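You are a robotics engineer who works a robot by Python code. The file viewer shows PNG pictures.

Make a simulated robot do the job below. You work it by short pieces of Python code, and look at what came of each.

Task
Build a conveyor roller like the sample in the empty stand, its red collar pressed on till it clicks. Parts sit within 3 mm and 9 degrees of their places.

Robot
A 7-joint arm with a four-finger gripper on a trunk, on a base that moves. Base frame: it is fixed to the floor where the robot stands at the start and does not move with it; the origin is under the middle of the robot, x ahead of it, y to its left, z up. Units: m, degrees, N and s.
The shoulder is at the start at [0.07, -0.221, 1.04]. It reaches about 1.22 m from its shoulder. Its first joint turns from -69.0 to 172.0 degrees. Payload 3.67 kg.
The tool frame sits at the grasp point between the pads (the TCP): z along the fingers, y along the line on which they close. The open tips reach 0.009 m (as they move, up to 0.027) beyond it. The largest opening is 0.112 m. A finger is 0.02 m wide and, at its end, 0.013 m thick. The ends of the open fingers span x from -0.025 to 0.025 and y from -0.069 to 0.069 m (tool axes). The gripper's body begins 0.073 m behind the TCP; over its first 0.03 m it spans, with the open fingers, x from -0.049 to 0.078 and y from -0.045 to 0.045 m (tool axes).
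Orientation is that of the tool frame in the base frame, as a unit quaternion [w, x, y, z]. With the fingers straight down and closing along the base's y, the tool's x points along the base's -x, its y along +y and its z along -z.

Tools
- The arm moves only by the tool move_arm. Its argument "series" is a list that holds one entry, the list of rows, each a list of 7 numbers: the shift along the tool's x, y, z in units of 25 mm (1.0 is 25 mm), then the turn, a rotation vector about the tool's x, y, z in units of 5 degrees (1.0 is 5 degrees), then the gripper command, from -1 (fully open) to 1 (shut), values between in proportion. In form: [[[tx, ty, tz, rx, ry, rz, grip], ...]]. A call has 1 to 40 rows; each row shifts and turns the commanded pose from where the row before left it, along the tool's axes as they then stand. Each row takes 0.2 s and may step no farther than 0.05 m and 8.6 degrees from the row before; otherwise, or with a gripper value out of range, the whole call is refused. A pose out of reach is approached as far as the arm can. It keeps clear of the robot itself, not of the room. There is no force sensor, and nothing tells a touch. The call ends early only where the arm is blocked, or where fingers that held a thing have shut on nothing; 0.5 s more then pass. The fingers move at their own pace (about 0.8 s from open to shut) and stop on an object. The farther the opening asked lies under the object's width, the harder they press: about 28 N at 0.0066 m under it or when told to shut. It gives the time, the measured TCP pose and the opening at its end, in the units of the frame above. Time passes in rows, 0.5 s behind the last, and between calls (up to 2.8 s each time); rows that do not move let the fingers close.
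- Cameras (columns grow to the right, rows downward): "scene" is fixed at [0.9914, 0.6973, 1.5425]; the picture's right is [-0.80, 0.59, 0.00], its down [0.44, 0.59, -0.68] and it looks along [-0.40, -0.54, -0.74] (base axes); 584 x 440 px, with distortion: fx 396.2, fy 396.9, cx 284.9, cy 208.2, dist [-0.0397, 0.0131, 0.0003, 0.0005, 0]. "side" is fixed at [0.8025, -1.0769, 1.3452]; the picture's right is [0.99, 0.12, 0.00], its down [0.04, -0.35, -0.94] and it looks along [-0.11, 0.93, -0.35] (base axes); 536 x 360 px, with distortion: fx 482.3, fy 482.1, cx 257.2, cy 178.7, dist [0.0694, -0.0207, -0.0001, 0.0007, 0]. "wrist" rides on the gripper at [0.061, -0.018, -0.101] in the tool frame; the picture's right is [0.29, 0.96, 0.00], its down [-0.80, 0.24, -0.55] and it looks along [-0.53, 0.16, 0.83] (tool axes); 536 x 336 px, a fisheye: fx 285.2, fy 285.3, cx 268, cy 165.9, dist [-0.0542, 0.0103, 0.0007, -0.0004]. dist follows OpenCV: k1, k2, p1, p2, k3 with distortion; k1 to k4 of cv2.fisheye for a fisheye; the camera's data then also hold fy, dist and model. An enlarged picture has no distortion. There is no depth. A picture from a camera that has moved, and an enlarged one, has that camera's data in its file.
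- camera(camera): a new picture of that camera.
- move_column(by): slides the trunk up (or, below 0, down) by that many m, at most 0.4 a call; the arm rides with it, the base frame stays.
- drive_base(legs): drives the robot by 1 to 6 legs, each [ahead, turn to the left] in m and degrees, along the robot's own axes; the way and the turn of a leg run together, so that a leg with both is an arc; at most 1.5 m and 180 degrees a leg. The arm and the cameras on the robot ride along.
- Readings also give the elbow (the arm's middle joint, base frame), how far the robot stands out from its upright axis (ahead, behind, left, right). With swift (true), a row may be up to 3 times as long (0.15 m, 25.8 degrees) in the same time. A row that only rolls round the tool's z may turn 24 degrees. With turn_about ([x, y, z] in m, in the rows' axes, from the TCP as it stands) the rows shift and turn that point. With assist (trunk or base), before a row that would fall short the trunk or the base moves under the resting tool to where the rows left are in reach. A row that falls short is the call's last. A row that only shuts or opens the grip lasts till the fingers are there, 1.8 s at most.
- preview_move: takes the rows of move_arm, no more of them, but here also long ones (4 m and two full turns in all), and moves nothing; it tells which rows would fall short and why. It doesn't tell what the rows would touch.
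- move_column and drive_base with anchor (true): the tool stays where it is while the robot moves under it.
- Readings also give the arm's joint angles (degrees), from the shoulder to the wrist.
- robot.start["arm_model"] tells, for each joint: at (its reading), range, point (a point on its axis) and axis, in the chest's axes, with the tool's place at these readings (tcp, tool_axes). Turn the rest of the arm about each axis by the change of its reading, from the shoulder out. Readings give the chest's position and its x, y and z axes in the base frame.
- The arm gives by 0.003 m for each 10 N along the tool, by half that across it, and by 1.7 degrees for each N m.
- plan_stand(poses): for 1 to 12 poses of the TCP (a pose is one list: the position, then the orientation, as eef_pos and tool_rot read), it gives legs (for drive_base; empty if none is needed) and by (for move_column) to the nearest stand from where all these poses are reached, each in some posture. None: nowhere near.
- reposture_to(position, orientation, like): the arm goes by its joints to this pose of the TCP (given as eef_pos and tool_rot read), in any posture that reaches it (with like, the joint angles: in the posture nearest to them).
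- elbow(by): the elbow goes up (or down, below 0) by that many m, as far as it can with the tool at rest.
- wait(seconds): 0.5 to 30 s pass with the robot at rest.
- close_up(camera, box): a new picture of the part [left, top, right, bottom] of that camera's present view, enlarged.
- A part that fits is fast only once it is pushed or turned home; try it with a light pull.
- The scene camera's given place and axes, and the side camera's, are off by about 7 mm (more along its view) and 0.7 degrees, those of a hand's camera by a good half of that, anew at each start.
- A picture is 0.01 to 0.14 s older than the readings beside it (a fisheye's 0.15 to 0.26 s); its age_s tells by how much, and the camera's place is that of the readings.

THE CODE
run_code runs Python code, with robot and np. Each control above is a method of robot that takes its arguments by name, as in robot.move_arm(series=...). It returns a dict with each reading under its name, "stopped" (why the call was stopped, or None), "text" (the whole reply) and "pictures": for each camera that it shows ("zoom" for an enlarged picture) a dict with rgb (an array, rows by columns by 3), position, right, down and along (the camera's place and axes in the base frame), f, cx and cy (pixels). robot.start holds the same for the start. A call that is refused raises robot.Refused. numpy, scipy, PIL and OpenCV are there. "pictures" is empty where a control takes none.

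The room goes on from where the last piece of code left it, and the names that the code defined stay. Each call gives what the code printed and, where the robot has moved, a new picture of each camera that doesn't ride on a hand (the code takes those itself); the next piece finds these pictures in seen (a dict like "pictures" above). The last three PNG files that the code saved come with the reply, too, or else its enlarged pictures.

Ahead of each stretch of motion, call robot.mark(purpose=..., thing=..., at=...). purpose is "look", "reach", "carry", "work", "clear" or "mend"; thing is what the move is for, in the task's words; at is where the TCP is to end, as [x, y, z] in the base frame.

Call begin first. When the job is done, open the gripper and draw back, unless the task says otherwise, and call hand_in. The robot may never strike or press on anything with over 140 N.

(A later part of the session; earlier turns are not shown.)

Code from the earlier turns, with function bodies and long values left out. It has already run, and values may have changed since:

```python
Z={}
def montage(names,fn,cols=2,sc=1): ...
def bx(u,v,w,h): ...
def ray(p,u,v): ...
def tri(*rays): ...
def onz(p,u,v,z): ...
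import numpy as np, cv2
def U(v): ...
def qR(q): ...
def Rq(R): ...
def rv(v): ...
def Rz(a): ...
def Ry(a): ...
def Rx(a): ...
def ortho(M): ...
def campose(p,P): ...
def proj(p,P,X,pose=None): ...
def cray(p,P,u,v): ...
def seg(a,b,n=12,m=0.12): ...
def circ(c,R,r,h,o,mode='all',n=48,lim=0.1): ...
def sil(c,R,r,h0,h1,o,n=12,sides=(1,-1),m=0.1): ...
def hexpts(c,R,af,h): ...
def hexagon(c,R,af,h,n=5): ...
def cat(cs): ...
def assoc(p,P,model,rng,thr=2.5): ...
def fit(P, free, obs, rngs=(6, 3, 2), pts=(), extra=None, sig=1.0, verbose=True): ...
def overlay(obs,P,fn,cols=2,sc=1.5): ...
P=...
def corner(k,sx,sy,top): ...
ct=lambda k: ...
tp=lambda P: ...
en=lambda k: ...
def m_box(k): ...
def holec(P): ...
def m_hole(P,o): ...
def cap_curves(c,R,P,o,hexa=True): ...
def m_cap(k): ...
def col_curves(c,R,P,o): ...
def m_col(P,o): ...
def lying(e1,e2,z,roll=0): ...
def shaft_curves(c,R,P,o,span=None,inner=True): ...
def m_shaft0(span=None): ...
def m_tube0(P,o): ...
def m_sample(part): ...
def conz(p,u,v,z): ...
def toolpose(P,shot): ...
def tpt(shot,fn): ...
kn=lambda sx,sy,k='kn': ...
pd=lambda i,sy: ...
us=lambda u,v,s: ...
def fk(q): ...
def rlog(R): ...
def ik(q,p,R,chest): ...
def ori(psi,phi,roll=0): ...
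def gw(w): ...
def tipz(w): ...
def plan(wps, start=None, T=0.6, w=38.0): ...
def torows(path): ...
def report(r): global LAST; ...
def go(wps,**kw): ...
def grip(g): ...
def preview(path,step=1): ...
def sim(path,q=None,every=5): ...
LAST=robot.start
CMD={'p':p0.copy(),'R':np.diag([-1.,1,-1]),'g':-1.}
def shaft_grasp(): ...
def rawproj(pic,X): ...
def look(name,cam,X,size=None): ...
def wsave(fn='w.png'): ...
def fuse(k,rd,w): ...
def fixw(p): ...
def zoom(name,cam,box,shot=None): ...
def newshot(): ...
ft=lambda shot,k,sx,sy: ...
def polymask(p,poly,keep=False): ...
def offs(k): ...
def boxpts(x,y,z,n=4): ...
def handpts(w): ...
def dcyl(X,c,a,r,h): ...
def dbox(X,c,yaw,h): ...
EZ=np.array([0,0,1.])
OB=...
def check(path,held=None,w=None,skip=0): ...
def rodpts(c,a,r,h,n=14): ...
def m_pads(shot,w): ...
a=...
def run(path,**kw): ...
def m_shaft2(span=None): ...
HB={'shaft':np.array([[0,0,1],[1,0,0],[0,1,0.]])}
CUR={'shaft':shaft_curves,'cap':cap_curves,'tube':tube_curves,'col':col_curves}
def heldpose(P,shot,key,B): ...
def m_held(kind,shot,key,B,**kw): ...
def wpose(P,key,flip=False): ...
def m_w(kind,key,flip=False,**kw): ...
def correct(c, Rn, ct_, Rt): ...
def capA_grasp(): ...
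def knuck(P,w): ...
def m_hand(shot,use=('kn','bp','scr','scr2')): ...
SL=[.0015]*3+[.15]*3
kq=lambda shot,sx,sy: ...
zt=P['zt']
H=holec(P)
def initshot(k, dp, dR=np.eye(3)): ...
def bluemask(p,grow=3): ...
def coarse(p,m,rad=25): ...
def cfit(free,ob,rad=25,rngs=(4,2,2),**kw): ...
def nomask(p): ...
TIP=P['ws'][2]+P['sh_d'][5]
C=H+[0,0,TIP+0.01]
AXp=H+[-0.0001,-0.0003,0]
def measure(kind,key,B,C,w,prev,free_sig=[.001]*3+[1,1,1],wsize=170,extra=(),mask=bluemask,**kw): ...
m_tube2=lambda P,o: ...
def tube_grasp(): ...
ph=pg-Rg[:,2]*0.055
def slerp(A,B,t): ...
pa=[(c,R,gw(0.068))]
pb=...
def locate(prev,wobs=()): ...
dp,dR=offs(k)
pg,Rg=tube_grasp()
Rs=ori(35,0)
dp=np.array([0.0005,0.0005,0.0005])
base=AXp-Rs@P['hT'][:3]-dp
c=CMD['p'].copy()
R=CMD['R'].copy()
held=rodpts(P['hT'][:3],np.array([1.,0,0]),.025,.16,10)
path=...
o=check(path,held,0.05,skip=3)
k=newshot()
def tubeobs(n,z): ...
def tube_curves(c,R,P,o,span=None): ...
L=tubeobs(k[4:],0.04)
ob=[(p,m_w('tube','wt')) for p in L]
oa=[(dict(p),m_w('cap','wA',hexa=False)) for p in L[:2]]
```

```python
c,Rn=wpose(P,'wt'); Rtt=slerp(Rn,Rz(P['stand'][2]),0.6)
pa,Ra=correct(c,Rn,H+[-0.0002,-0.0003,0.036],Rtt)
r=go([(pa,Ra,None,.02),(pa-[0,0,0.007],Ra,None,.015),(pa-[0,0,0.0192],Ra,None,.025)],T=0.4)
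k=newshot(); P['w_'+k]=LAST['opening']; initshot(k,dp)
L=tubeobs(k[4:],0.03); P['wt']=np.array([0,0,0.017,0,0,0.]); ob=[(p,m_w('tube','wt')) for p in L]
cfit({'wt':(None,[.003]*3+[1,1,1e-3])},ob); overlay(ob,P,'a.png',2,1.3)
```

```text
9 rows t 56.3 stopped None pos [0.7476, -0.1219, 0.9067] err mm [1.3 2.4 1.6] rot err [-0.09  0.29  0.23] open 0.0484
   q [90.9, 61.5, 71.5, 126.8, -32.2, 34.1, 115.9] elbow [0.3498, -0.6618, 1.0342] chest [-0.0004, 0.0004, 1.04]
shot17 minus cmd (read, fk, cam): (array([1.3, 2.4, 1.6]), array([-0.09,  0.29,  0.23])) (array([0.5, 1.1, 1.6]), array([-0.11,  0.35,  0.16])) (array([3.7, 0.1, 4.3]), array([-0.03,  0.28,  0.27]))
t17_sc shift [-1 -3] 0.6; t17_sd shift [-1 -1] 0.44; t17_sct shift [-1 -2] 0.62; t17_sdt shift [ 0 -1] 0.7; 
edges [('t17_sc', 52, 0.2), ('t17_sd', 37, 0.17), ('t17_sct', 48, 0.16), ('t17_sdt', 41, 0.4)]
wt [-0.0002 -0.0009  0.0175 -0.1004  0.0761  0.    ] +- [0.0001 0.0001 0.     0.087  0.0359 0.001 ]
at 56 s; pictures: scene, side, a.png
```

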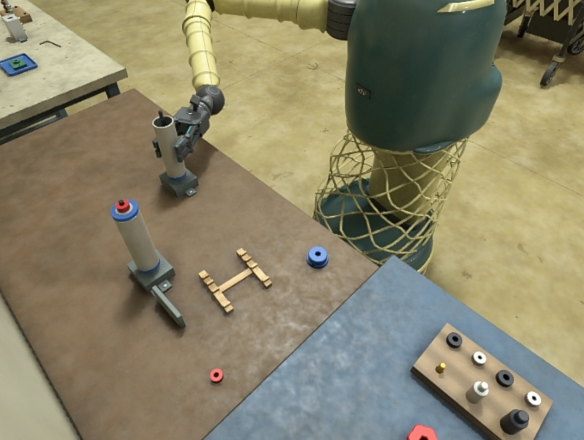

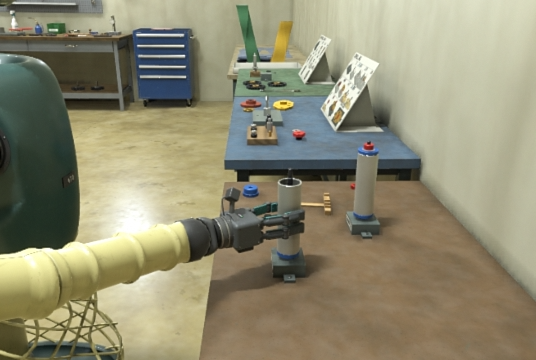

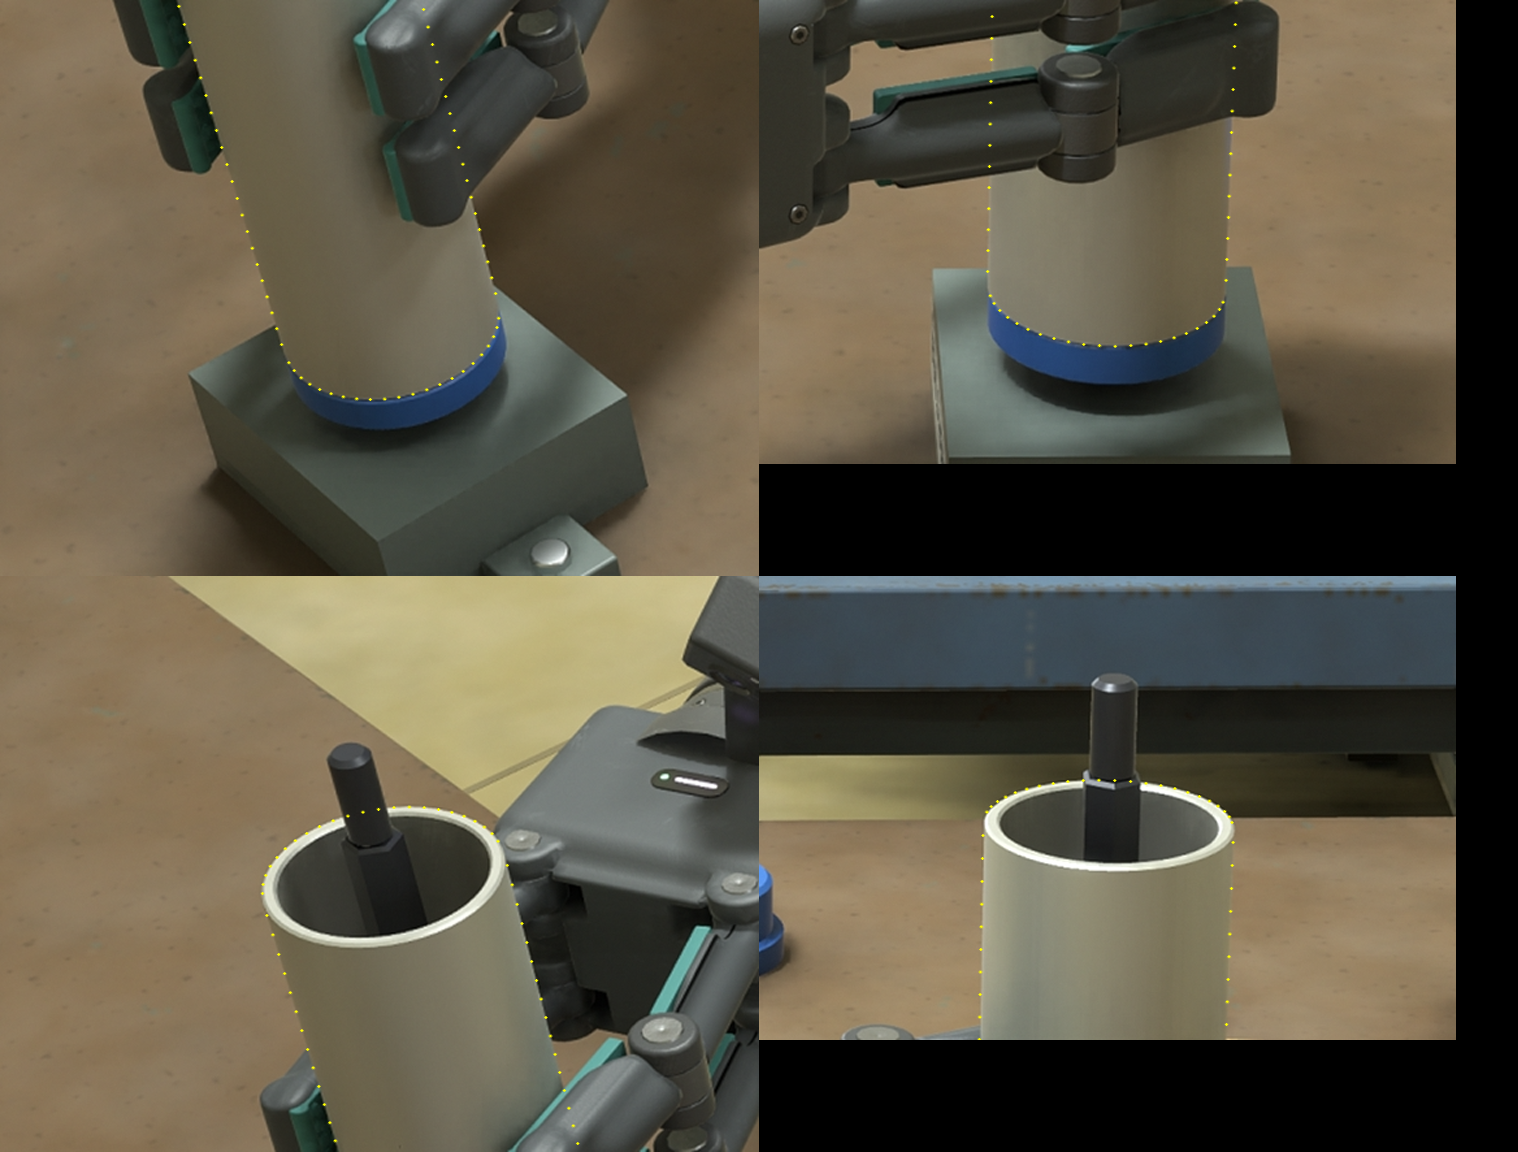

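```python
p_,R_=toolpose(P,'shot0')
for uv in [us(716,302,1.5),us(560,218,1.5)]:
    o,d=cray(Z['g0_a'],P,*uv); o=R_.T@(o-p_); d=R_.T@d; print('box corner',o+d*(-0.048-o[0])/d[0])
e0=conz(Z['sd_capB'],60,105,zt); e1=conz(Z['sd_capB'],26,355,zt); print('cap to edge',(P['capB'][:2]-e1[:2])@Rz(7.9)[:2,0],(P['capB'][:2]-e0[:2])@Rz(7.9)[:2,0])
OB['roller']=lambda X:dcyl(X,H+[0,0,.008],EZ,.025,.169); OB.pop('capA',None)
def capB_grasp():
    R=ori(PSB,2); return np.r_[P['capB'][:2],zt+0.0022]-R@[-0.025,0,0.0145],R
PSB=14; pg,Rg=capB_grasp(); ph=pg-Rg[:,2]*0.04+[0,0,0.01]
c,R=CMD['p'].copy(),CMD['R'].copy()
pa=[(c,R,gw(0.072))]
pb=plan([(c-R[:,2]*0.085,R,None,.1),([0.635,-0.05,0.90],slerp(R,Rg,.3),None,.16),(ph+[-0.005,-0.02,0.05],Rg,None,.2),(ph,Rg,None,.08)],start=pa[-1])
def armcheck(path,q=None):
    q=np.array(LAST['joint angles'] if q is None else q); ch=np.array(LAST['chest position']); out={}
    for i,(p,R,g) in enumerate(path):
        q,el=ik(q,p,R,ch); wr=p-R[:,2]*0.2215; t=np.linspace(0,1,12); X=wr+np.outer(t,el-wr)
        for k_,f in OB.items():
            d=float((f(X)-0.055-0.025*t).min())
            if d<out.get(k_,(0.12,))[0]: out[k_]=(round(d,3),i)
    print('arm',out)
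o=check(pb); pc=plan([(pg,Rg,None,.04)],start=pb[-1]); check(pc); q=sim(pb+pc); armcheck(pb+pc)
Rp=ori(67.6-(PSB-7.4),-2,180); pp_=H+[0,0,TIP+0.035+0.002]-Rp@[-0.025,0,0.0145]
pd_=plan([(pg+[0,0,0.05],Rg,gw(.043),.08),([0.64,0.2,1.0],ori(25,0,-60),None,.16),([0.70,0.02,1.07],ori(45,-1,-130),None,.16),(pp_+[0,0,.02],Rp,None,.14),(pp_-[0,0,.05],Rp,None,.05)],start=pc[-1])
check(pd_,None,.05); sim(pd_,q); armcheck(pd_,q); preview(pb+pc+pd_,2)
```

```text
box corner [-0.048   0.0147 -0.0854]
box corner [-0.048  -0.0136 -0.0844]
cap to edge 0.08638640101661132 0.08682280891773156
23 rows; near: {('hand', 'shaft'): (0.0295, 1), ('hand', 'roller'): (0.011, 1), ('hand', 'capB'): (0.0217, 20), ('hand', 'table'): (0.0132, 22)}
9 rows; near: {('hand', 'table'): (0.0018, 8), ('hand', 'capB'): (0.011, 5)}
4 [ 0.69  -0.16   0.905] [ 90.  69.  71. 133. -36.  34. 116.] [ 0.29 -0.7   1.03] 
9 [ 0.633 -0.04   0.898] [ 88.  52.  69. 141. -24.  64. 104.] [ 0.41 -0.61  1.02] 
14 [0.586 0.15  0.88 ] [ 81.  20.  75. 135. -16.  97.  97.] [ 0.56 -0.36  0.95] 
19 [0.559 0.281 0.841] [ 76.   1.  75. 121. -16. 108.  96.] [ 0.57 -0.19  0.9 ] 
24 [0.565 0.291 0.817] [ 74.   0.  74. 118. -17. 107.  97.] [ 0.57 -0.19  0.89] 
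29 [0.596 0.299 0.808] [ 74.   1.  74. 114. -17. 103.  98.] [ 0.57 -0.19  0.89] 
31 [0.6   0.3   0.807] [ 74.   1.  74. 114. -17. 102.  98.] [ 0.57 -0.19  0.89] 
arm {'table': (0.034, 31), 'roller': (0.093, 19), 'stand': (0.099, 21), 'shaft': (0.112, 19)}
38 rows; near: {('hand', 'table'): (0.0045, 0), ('hand', 'capB'): (0.0, 0), ('hand', 'shaft'): (0.0027, 26), ('hand', 'roller'): (0.0, 33)}
4 [0.602 0.293 0.863] [ 79.   2.  77. 117. -13. 103.  93.] [ 0.58 -0.2   0.93] 
9 [0.626 0.234 0.951] [ 98.   9.  72. 126.  -3.  95.  69.] [ 0.58 -0.27  1.1 ] 
14 [0.654 0.159 1.016] [116.  19.  61. 132.  -3.  78.  46.] [ 0.53 -0.36  1.25] 
19 [0.685 0.065 1.052] [132.  29.  44. 133. -20.  58.  29.] [ 0.43 -0.45  1.33] 
24 [ 0.718 -0.035  1.062] [139.  39.  31. 128. -53.  42.  18.] [ 0.37 -0.53  1.33] 
29 [ 0.747 -0.128  1.041] [139.  46.  24. 118. -92.  40.  20.] [ 0.34 -0.58  1.3 ] 
34 [ 0.748 -0.13   0.993] [134.  46.  24. 117. -93.  42.  15.] [ 0.36 -0.58  1.28] 
37 [ 0.748 -0.13   0.978] [133.  46.  24. 117. -93.  43.  14.] [ 0.37 -0.58  1.27] 
arm {'table': (0.035, 0), 'stand': (0.1, 0), 'shaft': (0.107, 4), 'roller': (0.089, 5)}
every row is in reach
at 56 s; pictures: scene, side
```

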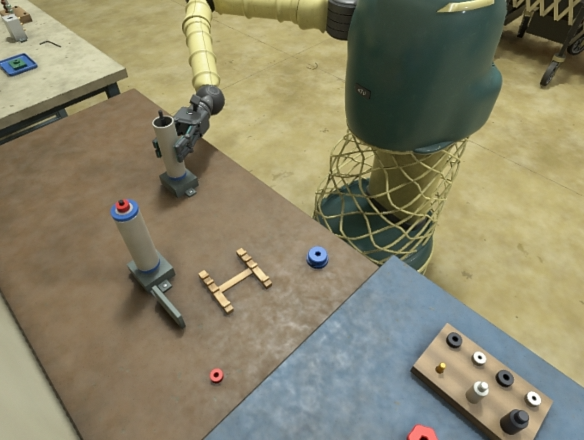

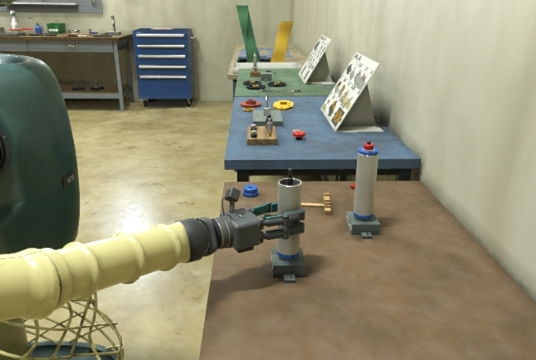

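```python
pb1=pa*2+plan([(c-R[:,2]*0.07,R,None,.1)],start=pa[-1],T=0.4)
robot.mark(purpose='clear',thing='tube',at=[float(x) for x in pb1[-1][0]]); r=run(pb1)
robot.mark(purpose='reach',thing='upper blue end cap',at=[float(x) for x in pg])
r=robot.elbow(by=0.15); report(r)
pb=plan([([0.645,-0.05,0.90],slerp(R,Rg,.3),None,.14),(ph+[-0.005,-0.02,0.05],Rg,gw(0.066),.2),(ph,Rg,None,.08)])
o=check(pb); pc=plan([(pg,Rg,None,.04)],start=pb[-1]); q=sim(pb+pc); armcheck(pb+pc); preview(pb+pc)
```

```text
8 rows t 58.5 stopped None pos [0.6898, -0.1624, 0.9063] err mm [0.8 2.1 1.4] rot err [-0.09  0.29  0.23] open 0.0724
   q [90.6, 69.8, 70.6, 133.7, -34.9, 32.8, 115.6] elbow [0.2819, -0.6957, 1.0292] chest [-0.0001, 0.0003, 1.0399]
t 60.5 stopped None pos [0.6901, -0.1625, 0.9062] err mm [1.1 2.  1.3] rot err [-0.09  0.29  0.23] open 0.0719
   q [93.8, 69.3, 66.7, 133.5, -36.5, 33.6, 117.9] elbow [0.2847, -0.6956, 1.0415] chest [-0.0001, -0.0006, 1.0415]
19 rows; near: {('hand', 'shaft'): (0.0406, 3), ('hand', 'roller'): (0.0221, 3), ('hand', 'capB'): (0.0188, 16), ('hand', 'table'): (0.0132, 18)}
4 [ 0.654 -0.071  0.901] [ 93.  56.  65. 139. -27.  56. 109.] [ 0.39 -0.64  1.04] 
9 [0.6   0.11  0.884] [ 85.  25.  71. 137. -17.  92. 101.] [ 0.55 -0.41  0.99] 
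14 [0.558 0.273 0.855] [ 79.   1.  75. 122. -14. 109.  98.] [ 0.58 -0.2   0.93] 
19 [0.562 0.29  0.818] [ 76.  -1.  72. 118. -15. 108. 100.] [ 0.57 -0.18  0.91] 
24 [0.59  0.297 0.81 ] [ 77.  -0.  72. 115. -15. 104. 100.] [ 0.57 -0.19  0.91] 
27 [0.6   0.3   0.807] [ 77.  -0.  72. 114. -15. 103. 101.] [ 0.57 -0.19  0.91] 
arm {'table': (0.045, 26), 'roller': (0.087, 15), 'shaft': (0.106, 16), 'stand': (0.104, 21)}
every row is in reach
at 61 s; pictures: scene, side
```

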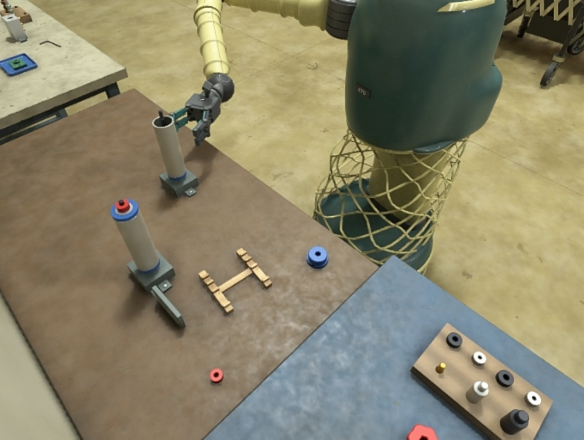

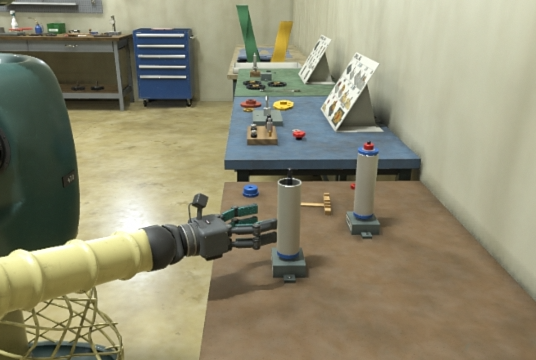

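```python
print(LAST['text'])
ch=np.array(LAST['chest position']); qa=np.array(LAST['joint angles'])
pm=ph+[-0.005,-0.01,0.05]
for q1 in (90,97,104):
    qq,el=ik([q1,1,72,120,-3,110,88],pm,Rg,ch); print(np.round(qq),el); print('  at grasp',ik(qq,pg,Rg,ch))
qb,el=ik([100,1,72,120,-3,110,85],pm,Rg,ch)
jp=[]
for t in np.linspace(0,1,21):
    pp,RR,_,pt=fk(qa+(qb-qa)*t); jp.append((pp+ch,RR,gw(0.072)))
check(jp); print(np.array([p for p,_,_ in jp[::2]]))
```

```text
t: 60.5
eef_pos: [0.6901, -0.1625, 0.9062]
tool_rot: [-0.214, 0.675, 0.214, 0.673]
opening: 0.0719
joint angles: [93.8, 69.3, 66.7, 133.5, -36.5, 33.6, 117.9]
elbow: [0.2847, -0.6956, 1.0415]
trunk travel left (down, up): [-0.488, 0.352]
robot x, y, heading: [0.0008, -0.0004, 0.1]
stands out: [0.736, 0.28, 0.3, 0.782]
chest position: [-0.0001, -0.0006, 1.0415]
chest axes: [[1.0, 0.0, -0.0002], [0.0, 1.0, 0.0006], [0.0002, -0.0006, 1.0]]
[ 82.  -1.  74. 122. -10. 110. 101.] [ 0.5832 -0.1804  0.9618]
  at grasp (array([ 79.5008,  -1.0773,  70.2358, 113.7897, -12.4639, 103.8959, 104.0987]), array([ 0.578 , -0.1778,  0.9349]))
[ 84.  -1.  73. 122.  -8. 111. 103.] [ 0.585  -0.1757  0.9776]
  at grasp (array([ 81.2525,  -1.7296,  68.9074, 113.7897, -10.8125, 104.3011, 106.127 ]), array([ 0.5804, -0.1722,  0.9498]))
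[ 86.  -2.  72. 122.  -6. 111. 105.] [ 0.5862 -0.1706  0.9933]
  at grasp (array([ 82.9822,  -2.4191,  67.6044, 113.7897,  -9.1515, 104.6479, 108.1614]), array([ 0.5822, -0.1663,  0.9645]))
21 rows; near: {('hand', 'roller'): (-0.023, 3), ('hand', 'shaft'): (-0.0045, 3), ('hand', 'table'): (0.0441, 17), ('hand', 'capB'): (0.0399, 19)}
[[ 0.6893 -0.1636  0.9076]
 [ 0.7057 -0.1192  0.9082]
 [ 0.7162 -0.0729  0.9067]
 [ 0.7204 -0.0255  0.9034]
 [ 0.718   0.0226  0.8986]
 [ 0.7086  0.0705  0.8929]
 [ 0.692   0.1174  0.8866]
 [ 0.6683  0.1627  0.8804]
 [ 0.6375  0.2054  0.8749]
 [ 0.5999  0.2448  0.8707]
 [ 0.5558  0.2801  0.8683]]
at 61 s; pictures: none, as the robot has not moved
```

```python
r=run(pb)
k=locate('shot13',[(np.r_[P['capB'][:2],zt+.015],120,m_cap('capB'))]); wsave()
```

```text
19 rows t 64.8 stopped None pos [0.5599, 0.2912, 0.8183] err mm [-0.9  1.1  0. ] rot err [ 0.24  0.07 -0.03] open 0.0659
   q [76.4, -0.8, 72.4, 118.3, -15.5, 108.1, 99.7] elbow [0.5751, -0.1784, 0.9069] chest [-0.0001, -0.0002, 1.0414]
shot18 minus cmd (read, fk, cam): (array([-0.9,  1.1,  0. ]), array([ 0.24,  0.07, -0.03])) (array([-0.9,  0.9,  0.6]), array([0.27, 0.09, 0.07])) (array([1.3, 0.9, 1.8]), array([0.25, 0.08, 0.23]))
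g18_sc shift [4 3] 0.74; g18_sd shift [-3  2] 0.3; w18_0 shift [ 15 -13] 0.68; 
edges [('g18_sc', 62, 0.45), ('g18_sd', 86, 0.59), ('w18_0', 160, 0.15)]
shot18 [-0.0012  0.0003 -0.0011 -0.0313  0.0693  0.0659] +- [0.0001 0.0001 0.0001 0.0666 0.0458 0.0563]
offset [-0.0013  0.0013 -0.0004] [0.2197 0.1529 0.1729]
at 65 s; pictures: scene, side, a.png, w.png
```

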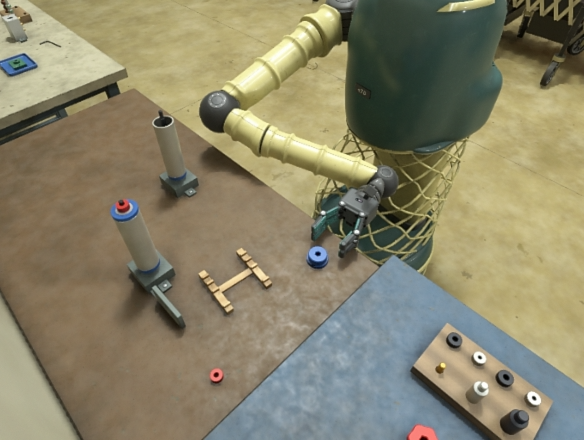

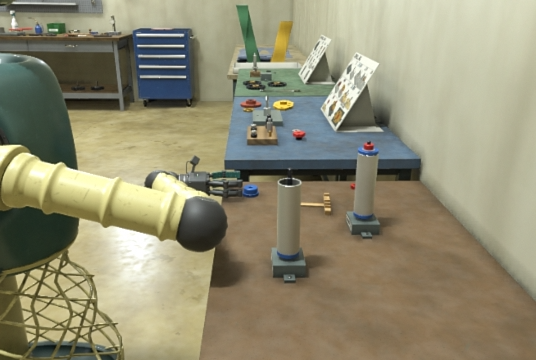

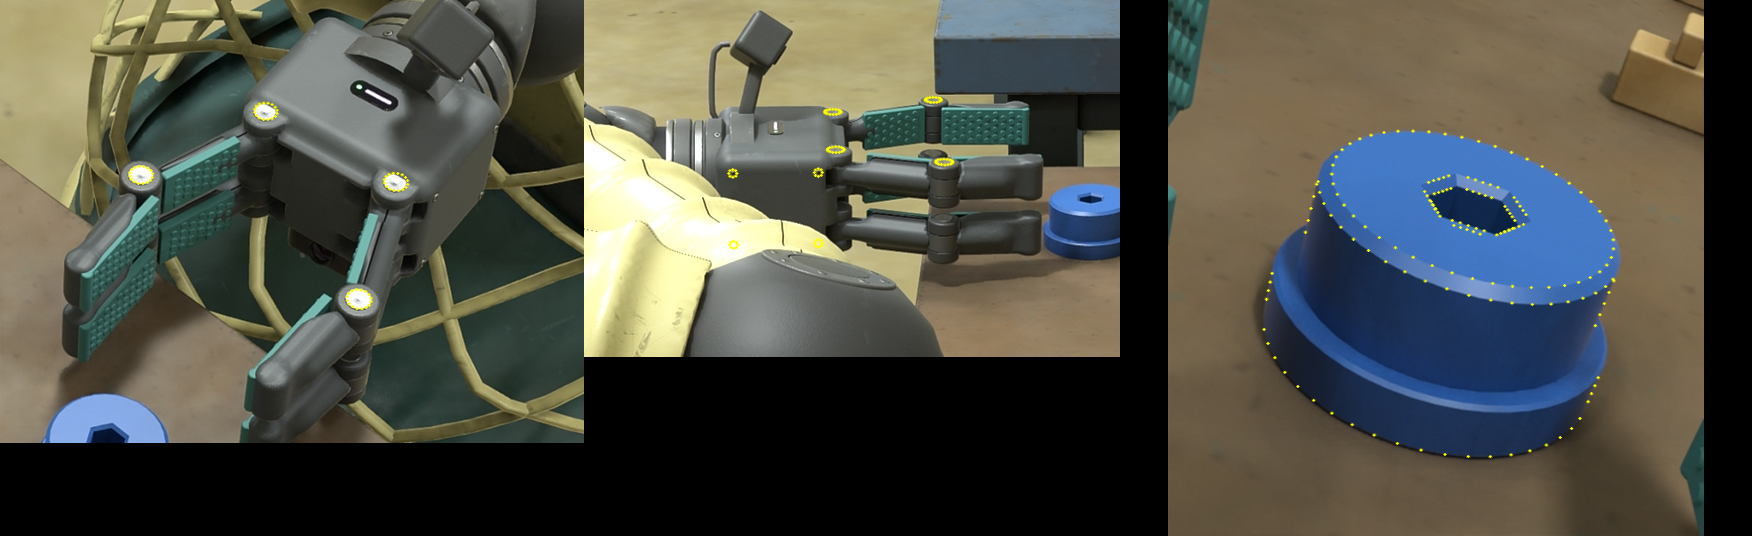

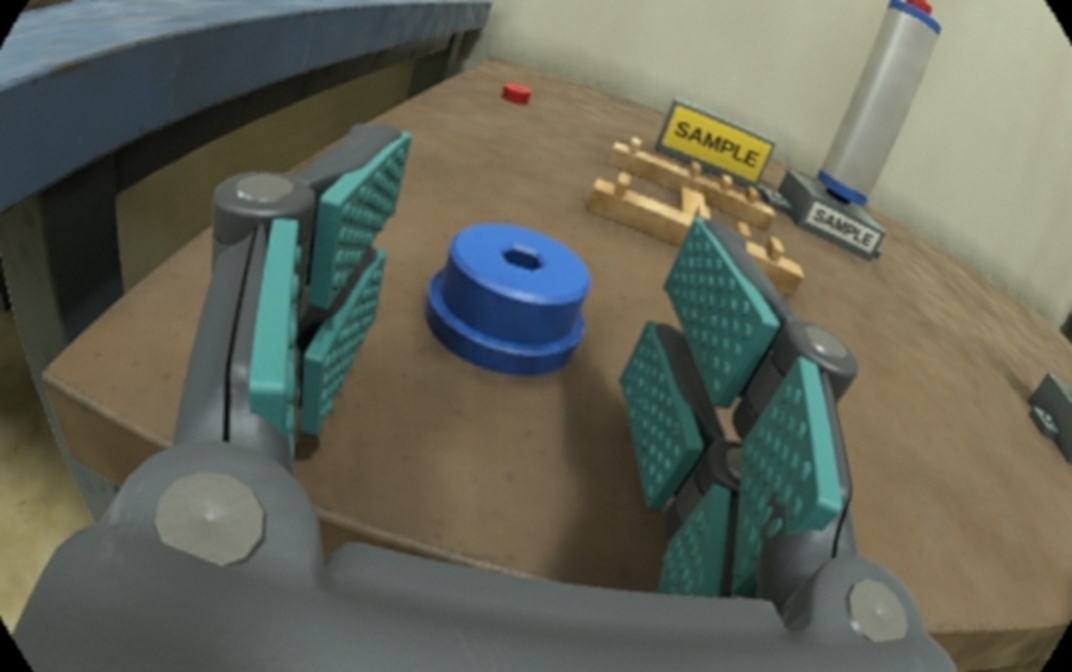

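```python
dp,dR=offs(k)
r=go([(pg-dp-Rg[:,2]*0.012+[0,0,.001],dR.T@Rg,gw(0.062),.045),(pg-dp,dR.T@Rg,None,.035)],T=0.4)
k=locate(k,[(np.r_[P['capB'][:2],zt+.015],160,m_cap('capB'))])
p_,R_=toolpose(P,k); print('cap in tool',R_.T@(np.r_[P['capB'][:2],zt]-p_),'pad edge height',(p_+R_@[-.025,0,.0145])[2]-zt, 'tool-target',p_-pg)
```

```text
8 rows t 66.8 stopped None pos [0.6002, 0.2986, 0.8082] err mm [-0.7  0.1  0.9] rot err [-0.08 -0.    0.4 ] open 0.0631
   q [76.7, 0.1, 72.6, 114.0, -15.1, 103.0, 100.3] elbow [0.5753, -0.1874, 0.9121] chest [-0.0001, -0.0001, 1.0414]
shot19 minus cmd (read, fk, cam): (array([-0.7,  0.1,  0.9]), array([-0.08, -0.  ,  0.4 ])) (array([-0.8,  0.7,  1.4]), array([-0.14,  0.05,  0.26])) (array([2.9, 0.1, 2.5]), array([-0.03, -0.01,  0.35]))
g19_sc shift [-3 -3] 0.73; g19_sd shift [ 1 -1] 0.32; w19_0 shift [-9  5] 0.7; 
edges [('g19_sc', 62, 0.54), ('g19_sd', 96, 0.59), ('w19_0', 157, 0.15)]
shot19 [-0.0014  0.0003 -0.0009 -0.0067  0.139  -0.0975] +- [0.0001 0.0001 0.0001 0.0752 0.0563 0.0742]
offset [-0.0008  0.0004  0.0006] [-0.084   0.1473  0.2419]
cap in tool [-0.0282 -0.0011  0.0144] pad edge height 0.0031533685744594697 tool-target [ 0.0005 -0.0009  0.001 ]
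at 67 s; pictures: scene, side, a.png
```

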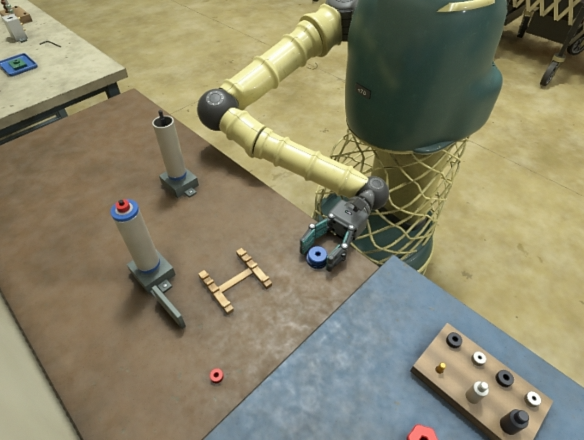

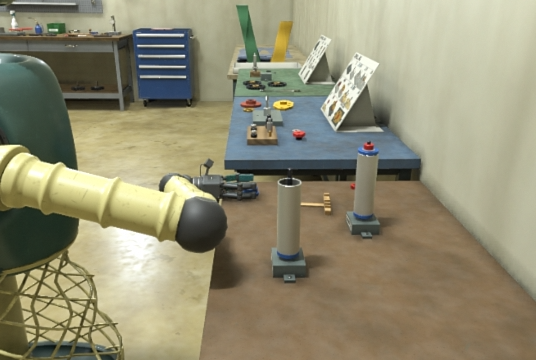

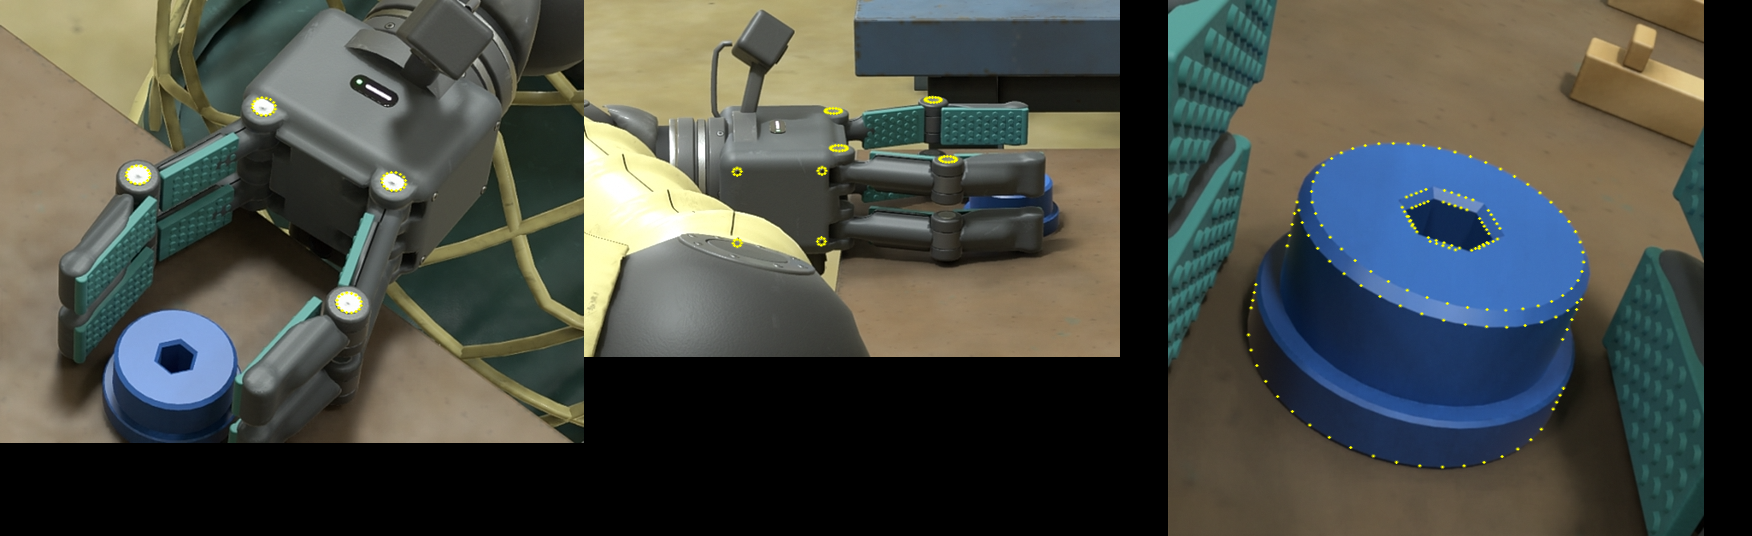

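```python
c=CMD['p']+[-0.0002,0.0009,-0.0013]; R=CMD['R'].copy()
r=run([(c,R,gw(0.056)),(c,R,gw(0.056)),(c,R,gw(0.0425)),(c,R,gw(0.0425))])
BB=Rg.T@Rz(P['capB'][2]); P['hB']=np.array([-0.027,0,0.0145,0,0,0])
k,cB,RB=measure('cap','hB',BB,np.r_[P['capB'][:2],zt+.015],LAST['opening']-0.0015,k,free_sig=[.001]*3+[1,1,1]); print(cB-[0,0,zt],rlog(RB))
```

```text
4 rows t 67.8 stopped None pos [0.6021, 0.3001, 0.807] err mm [1.4 0.7 1. ] rot err [-0.09  0.07  0.39] open 0.049
   q [76.6, 0.0, 72.5, 113.8, -15.2, 103.0, 100.4] elbow [0.5736, -0.1864, 0.9103] chest [-0.0001, -0.0001, 1.0414]
shot20 minus cmd (read, fk, cam): (array([1.4, 0.7, 1. ]), array([-0.09,  0.07,  0.39])) (array([-0.4,  0.5,  1.2]), array([-0.12,  0.02,  0.21])) (array([1.5, 1. , 3.2]), array([0.01, 0.07, 0.35]))
w20 shift [2 1] 0.63; c20_sc shift [ 0 -1] 0.67; c20_sd shift [-5  7] 0.21; g20_sc shift [-2  2] 0.74; g20_sd shift [1 0] 0.34; 
edges [('w20', 155, 0.16), ('c20_sc', 141, 0.19), ('c20_sd', 42, 0.76), ('g20_sc', 64, 0.68), ('g20_sd', 80, 0.79)]
shot20 [-0.0018 -0.0011 -0.0036 -0.0278  0.04   -0.0013] +- [0.0001 0.0002 0.0001 0.1034 0.0863 0.0849]
hB [-0.0265  0.0001  0.0135 -0.0917  0.0559  0.1822] +- [0.     0.0001 0.0001 0.7351 0.09   0.1141]
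offset [-0.0009 -0.0003 -0.0017] [-0.0879  0.0977  0.3195]
[ 0.6121  0.3019 -0.0019] [-0.1243 -0.0591  7.4378]
at 68 s; pictures: scene, side, a.png
```

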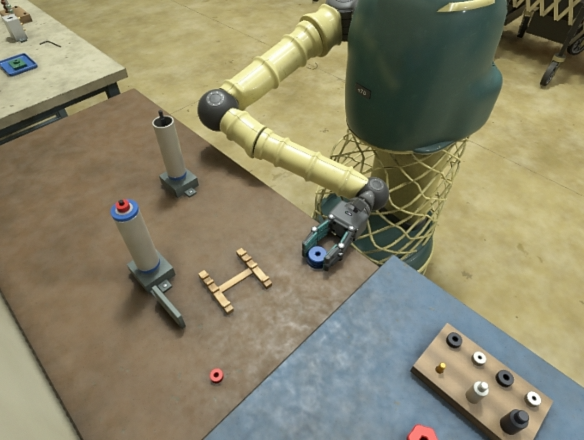

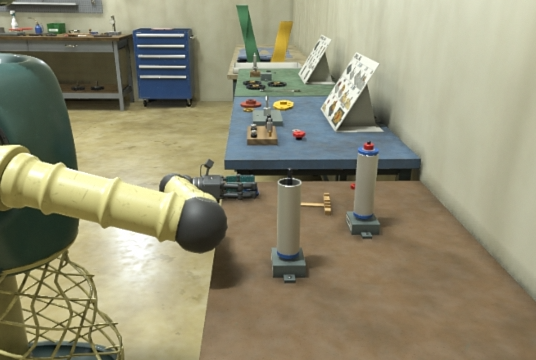

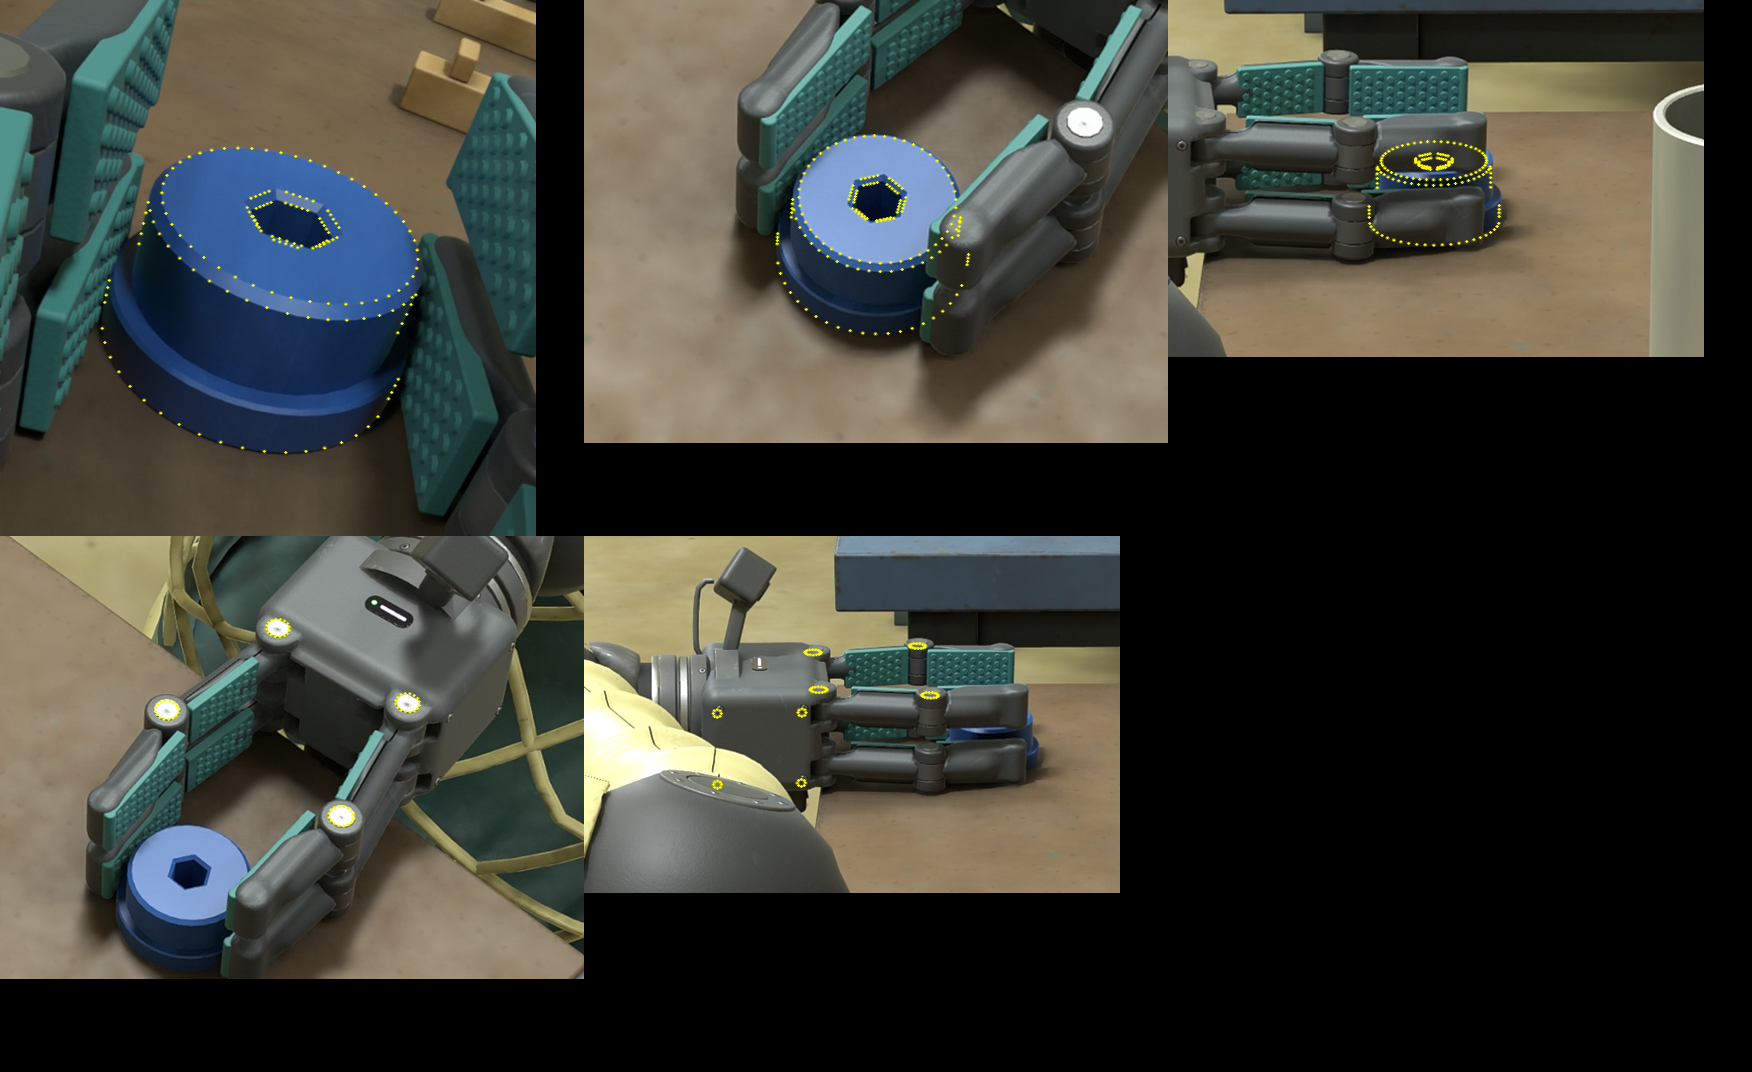

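```python
initshot(k,*offs('shot19'))
ob=[(Z['w20'],m_held('cap',k,'hB',BB)),(Z['c20_sc'],m_held('cap',k,'hB',BB)),(Z['g20_sc'],m_hand(k)),(Z['g20_sd'],m_hand(k))]
cfit({k:(0,SL),'hB':(None,[.001]*3+[1,1,1]),'w_'+k:(None,.002)},ob); print(heldpose(P,k,'hB',BB)[0]-[0,0,zt])
del OB['capB']
robot.mark(purpose='carry',thing='upper blue end cap',at=[float(x) for x in pp_-[0,0,.058]])
r=go([(CMD['p']+[0,0,0.018],CMD['R'],None,.04)],T=0.4)
k=newshot(); P['w_'+k]=P['w_shot20']; initshot(k,*offs('shot20')); look('w21','wrist',heldpose(P,k,'hB',BB)[0]+[0,0,.015],170)
cfit({'hB':(None,[.001]*3+[1,1,1])},[(Z['w21'],m_held('cap',k,'hB',BB))])
```

```text
w20 shift [0 0] 0.7; c20_sc shift [-2  3] 0.67; g20_sc shift [-2  2] 0.74; g20_sd shift [1 0] 0.34; 
edges [('w20', 156, 0.15), ('c20_sc', 141, 0.15), ('g20_sc', 63, 0.51), ('g20_sd', 95, 0.75)]
shot20 [-0.0006  0.0002 -0.0013  0.0192  0.0254 -0.0573] +- [0.0001 0.0001 0.0001 0.1032 0.0962 0.0847]
hB [-0.0265  0.      0.0135 -0.1237  0.0549  0.2244] +- [0.     0.0001 0.0001 0.7293 0.0897 0.1127]
w_shot20 0.0478 +- [0.0003]
[0.6132 0.3032 0.0004]
5 rows t 69.1 stopped None pos [0.601, 0.3002, 0.8248] err mm [0.3 0.8 0.8] rot err [-0.09 -0.01  0.08] open 0.049
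   q [77.6, 0.2, 73.9, 114.7, -14.1, 103.2, 99.4] elbow [0.5744, -0.1887, 0.9175] chest [-0.0001, -0.0002, 1.0414]
shot21 minus cmd (read, fk, cam): (array([0.3, 0.8, 0.8]), array([-0.09, -0.01,  0.08])) (array([0.8, 0.1, 2.1]), array([-0.07, -0.03,  0.2 ])) (array([3.1, 0.1, 2.9]), array([0.06, 0.08, 0.33]))
w21 shift [0 0] 0.72; 
edges [('w21', 159, 0.14)]
hB [-0.0264  0.      0.0133 -0.1313  0.0323  0.2401] +- [0.0001 0.0001 0.0001 0.8088 0.0936 0.1178]
at 69 s; pictures: scene, side, 201_zoom.png
```

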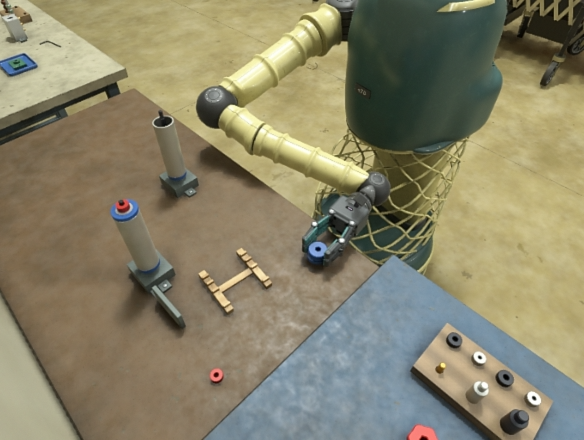

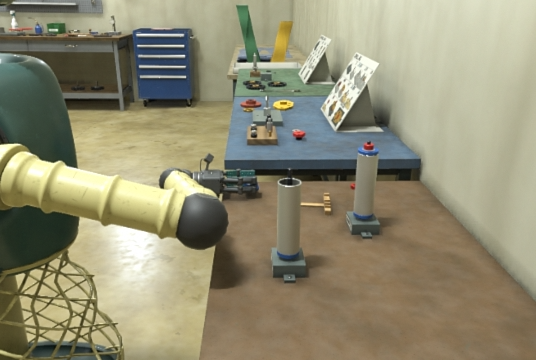

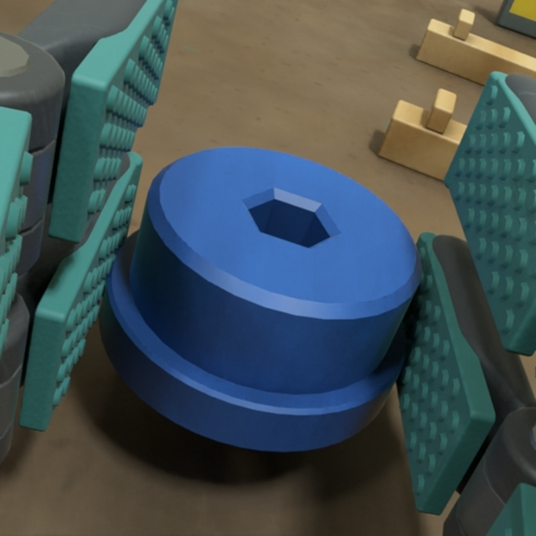

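```python
L=tubeobs('21',0.03); P['wt']=np.array([0,0,0.0172,0,0,0.]); ob=[(p,m_w('tube','wt')) for p in L]
cfit({'wt':(None,[.003]*3+[1,1,1e-3])},ob)
os_=[(p,m_w('shaft','ws',span=[(0.195,1)])) for p in L[2:]]
cfit({'ws':([0,0,-0.0238,0,0,0],[.0003,.0003,.0005,1,1,3])},os_)
def tops():
    c,R=wpose(P,'wt'); a=c+R[:,2]*P['tube_d'][2]; c,R=wpose(P,'ws'); return a,c+R[:,2]*P['sh_d'][5]
TT,ST=tops(); print('tube top',TT-H,'tip',ST-H)
RBt=Rz(P['stand'][2]+60-0.3)@Rx(180); Rin=rv(P['hB'][3:])@BB; Rp=RBt@Rin.T; print(Rp)
dp=np.array([0.0005,0.001,0.0007]); php=np.r_[TT[:2],ST[2]+0.025+0.006]-Rp@P['hB'][:3]-dp
c=CMD['p'].copy()
path=plan([(c+[0.003,0,0.05],CMD['R'],None,.1),([0.64,0.21,0.99],ori(25,0,-60),None,.16),([0.70,0.03,1.07],ori(45,-1,-130),None,.16),(php+[0,0,.04],Rp,None,.13),(php,Rp,None,.05)],T=0.7)
held=rodpts(P['hB'][:3],BB[:,2],.025,.025,3)
o=check(path,held,.048); sim(path); armcheck(path); assert all(d>0.008 for d,i in o.values())
r=run(path); k=newshot(); wsave()
P['w_'+k]=P['w_shot20']; initshot(k,dp)
C=ST+[0,0,0.0]
a=[look('w22','wrist',C+[0,0,.005],200),look('c22_sc','scene',C,66),look('c22_sd','side',C,66),look('g22_sd','side',CMD['p']-Rp[:,2]*.07,90),look('g22_sc','scene',CMD['p']-Rp[:,2]*.05,90)]
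montage([p['name'] for p in a],'a.png',3)
```

```text
t21_sc shift [-1 -3] 0.69; t21_sd shift [-1  0] 0.72; t21_sct shift [-1 -2] 0.71; t21_sdt shift [-2  0] 0.7; 
edges [('t21_sc', 60, 0.17), ('t21_sd', 48, 0.3), ('t21_sct', 49, 0.23), ('t21_sdt', 41, 0.21)]
wt [-0.0002 -0.0009  0.0175 -0.0501  0.0203  0.    ] +- [0.0001 0.0001 0.     0.088  0.0349 0.001 ]
t21_sct shift [-1  0] 0.59; t21_sdt shift [2 0] 0.58; 
edges [('t21_sct', 37, 0.17), ('t21_sdt', 39, 0.36)]
ws [-0.      0.     -0.0238  0.0823  0.0362 -0.4714] +- [0.0003 0.0003 0.0001 0.0821 0.0778 1.198 ]
tube top [-0.0002 -0.0008  0.1771] tip [ 0.0001 -0.0003  0.2076]
[[ 0.0209 -0.8734  0.4865]
 [ 0.029   0.4869  0.873 ]
 [-0.9994 -0.0041  0.0355]]
35 rows; near: {('hand', 'table'): (0.0151, 0), ('held', 'table'): (0.0208, 0), ('hand', 'shaft'): (0.0076, 26), ('hand', 'roller'): (0.0093, 34), ('held', 'shaft'): (0.0174, 34), ('held', 'roller'): (0.0358, 34)}
4 [0.607 0.29  0.882] [ 83.   2.  76. 118. -10. 103.  93.] [ 0.59 -0.2   0.97] 
9 [0.629 0.237 0.954] [101.   8.  70. 125.  -1.  94.  70.] [ 0.58 -0.26  1.13] 
14 [0.655 0.164 1.011] [119.  17.  58. 131.  -3.  78.  48.] [ 0.52 -0.34  1.27] 
19 [0.687 0.07  1.052] [135.  25.  40. 132. -22.  59.  32.] [ 0.43 -0.42  1.36] 
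24 [ 0.72  -0.036  1.066] [142.  35.  26. 127. -55.  46.  22.] [ 0.36 -0.5   1.37] 
29 [ 0.747 -0.128  1.051] [143.  40.  18. 118. -89.  46.  20.] [ 0.34 -0.55  1.34] 
34 [ 0.748 -0.131  1.02 ] [140.  40.  18. 118. -89.  48.  17.] [ 0.36 -0.55  1.33] 
arm {'table': (0.055, 0), 'stand': (0.108, 0), 'shaft': (0.101, 4), 'roller': (0.083, 4)}
Traceback (most recent call last):
  File "code45", line 14, in <module>
    o=check(path,held,.048); sim(path); armcheck(path); assert all(d>0.008 for d,i in o.values())
                                                               ~~~^^^^^^^^^^^^^^^^^^^^^^^^^^^^^^^
AssertionError
at 69 s; pictures: 204_zoom.png, 205_zoom.png, 206_zoom.png
```

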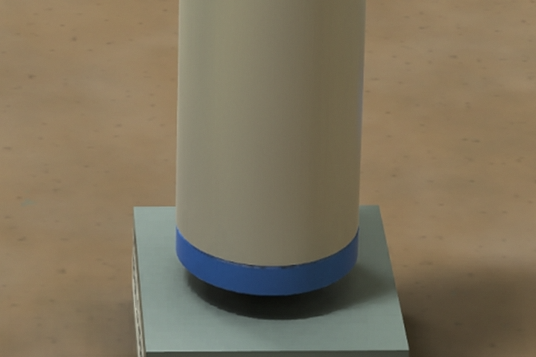

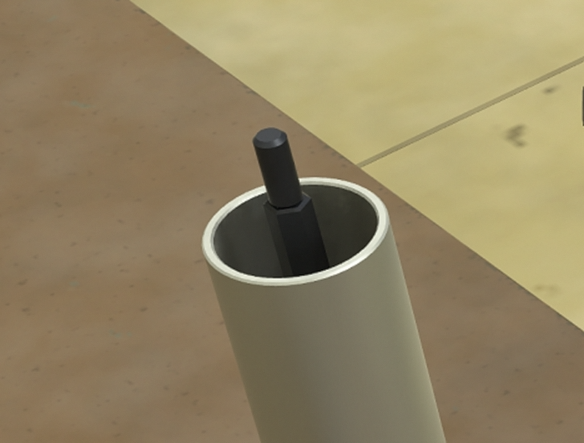

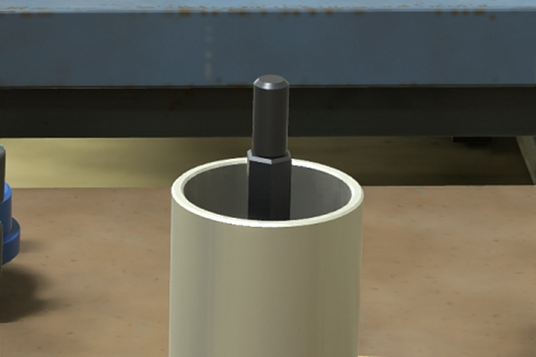

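```python
path=plan([(c+[0.003,0,0.05],CMD['R'],None,.1),([0.63,0.20,1.0],ori(25,0,-60),None,.16),([0.675,0.0,1.09],ori(45,-1,-130),None,.16),(php+[0,0,.055],Rp,None,.13),(php,Rp,None,.06)],T=0.7)
o=check(path[:-5],held,.048); sim(path); armcheck(path); assert all(d>0.014 for d,i in o.values()) and o.get(('hand','shaft'),(1,))[0]>0.025
r=run(path); k=newshot(); wsave()
P['w_'+k]=P['w_shot20']; initshot(k,dp)
C=ST+[0,0,0.0]
a=[look('w22','wrist',C+[0,0,.005],200),look('c22_sc','scene',C,66),look('c22_sd','side',C,66),look('g22_sd','side',CMD['p']-Rp[:,2]*.07,90),look('g22_sc','scene',CMD['p']-Rp[:,2]*.05,90)]
montage([p['name'] for p in a],'a.png',3)
```

```text
30 rows; near: {('hand', 'table'): (0.0151, 0), ('held', 'table'): (0.0208, 0), ('hand', 'shaft'): (0.0244, 25), ('hand', 'roller'): (0.0473, 29), ('held', 'shaft'): (0.0471, 29)}
4 [0.607 0.288 0.885] [ 83.   2.  76. 118.  -9. 103.  93.] [ 0.59 -0.2   0.97] 
9 [0.622 0.229 0.964] [102.   9.  70. 127.  -0.  94.  69.] [ 0.58 -0.27  1.14] 
14 [0.643 0.143 1.026] [121.  19.  57. 134.  -3.  78.  47.] [ 0.51 -0.36  1.28] 
19 [0.666 0.038 1.073] [138.  31.  39. 136. -23.  55.  29.] [ 0.4  -0.47  1.37] 
24 [ 0.709 -0.061  1.083] [143.  41.  28. 128. -59.  40.  20.] [ 0.34 -0.55  1.34] 
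29 [ 0.748 -0.13   1.059] [142.  45.  23. 118. -93.  40.  21.] [ 0.33 -0.58  1.32] 
34 [ 0.748 -0.131  1.02 ] [138.  45.  23. 118. -92.  42.  17.] [ 0.35 -0.58  1.3 ] 
arm {'table': (0.055, 0), 'stand': (0.108, 0), 'shaft': (0.102, 4), 'roller': (0.083, 3)}
Traceback (most recent call last):
  File "code46", line 3, in <module>
    o=check(path[:-5],held,.048); sim(path); armcheck(path); assert all(d>0.014 for d,i in o.values()) and o.get(('hand','shaft'),(1,))[0]>0.025
                                                                    ^^^^^^^^^^^^^^^^^^^^^^^^^^^^^^^^^^^^^^^^^^^^^^^^^^^^^^^^^^^^^^^^^^^^^^^^^^^^
AssertionError
at 69 s; pictures: none, as the robot has not moved
```

```python
r=run(path); k=newshot(); wsave()
P['w_'+k]=P['w_shot20']; initshot(k,dp)
C=ST+[0,0,0.0]
a=[look('w22','wrist',C+[0,0,.005],200),look('c22_sc','scene',C,66),look('c22_sd','side',C,66),look('g22_sd','side',CMD['p']-Rp[:,2]*.07,90),look('g22_sc','scene',CMD['p']-Rp[:,2]*.05,90)]
montage([p['name'] for p in a],'a.png',3)
```

```text
35 rows t 76.4 stopped None pos [0.7486, -0.1303, 1.0209] err mm [0.5 0.7 0.6] rot err [-0.04  0.36  0.13] open 0.049
   q [138.1, 44.3, 21.8, 117.7, -91.9, 42.9, 17.4] elbow [0.3514, -0.5747, 1.3043] chest [0.0, -0.0006, 1.0419]
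shot22 minus cmd (read, fk, cam): (array([0.5, 0.7, 0.6]), array([-0.04,  0.36,  0.13])) (array([ 0.2, -0.2, -0.2]), array([0.05, 0.37, 0.07])) (array([1.3, 0.8, 0.1]), array([ 0.04,  0.44, -0.01]))
a.png [('w22', (536, 536, 3)), ('c22_sc', (443, 584, 3)), ('c22_sd', (357, 536, 3)), ('g22_sd', (357, 536, 3)), ('g22_sc', (443, 584, 3))]
at 76 s; pictures: scene, side, w.png, a.png
```

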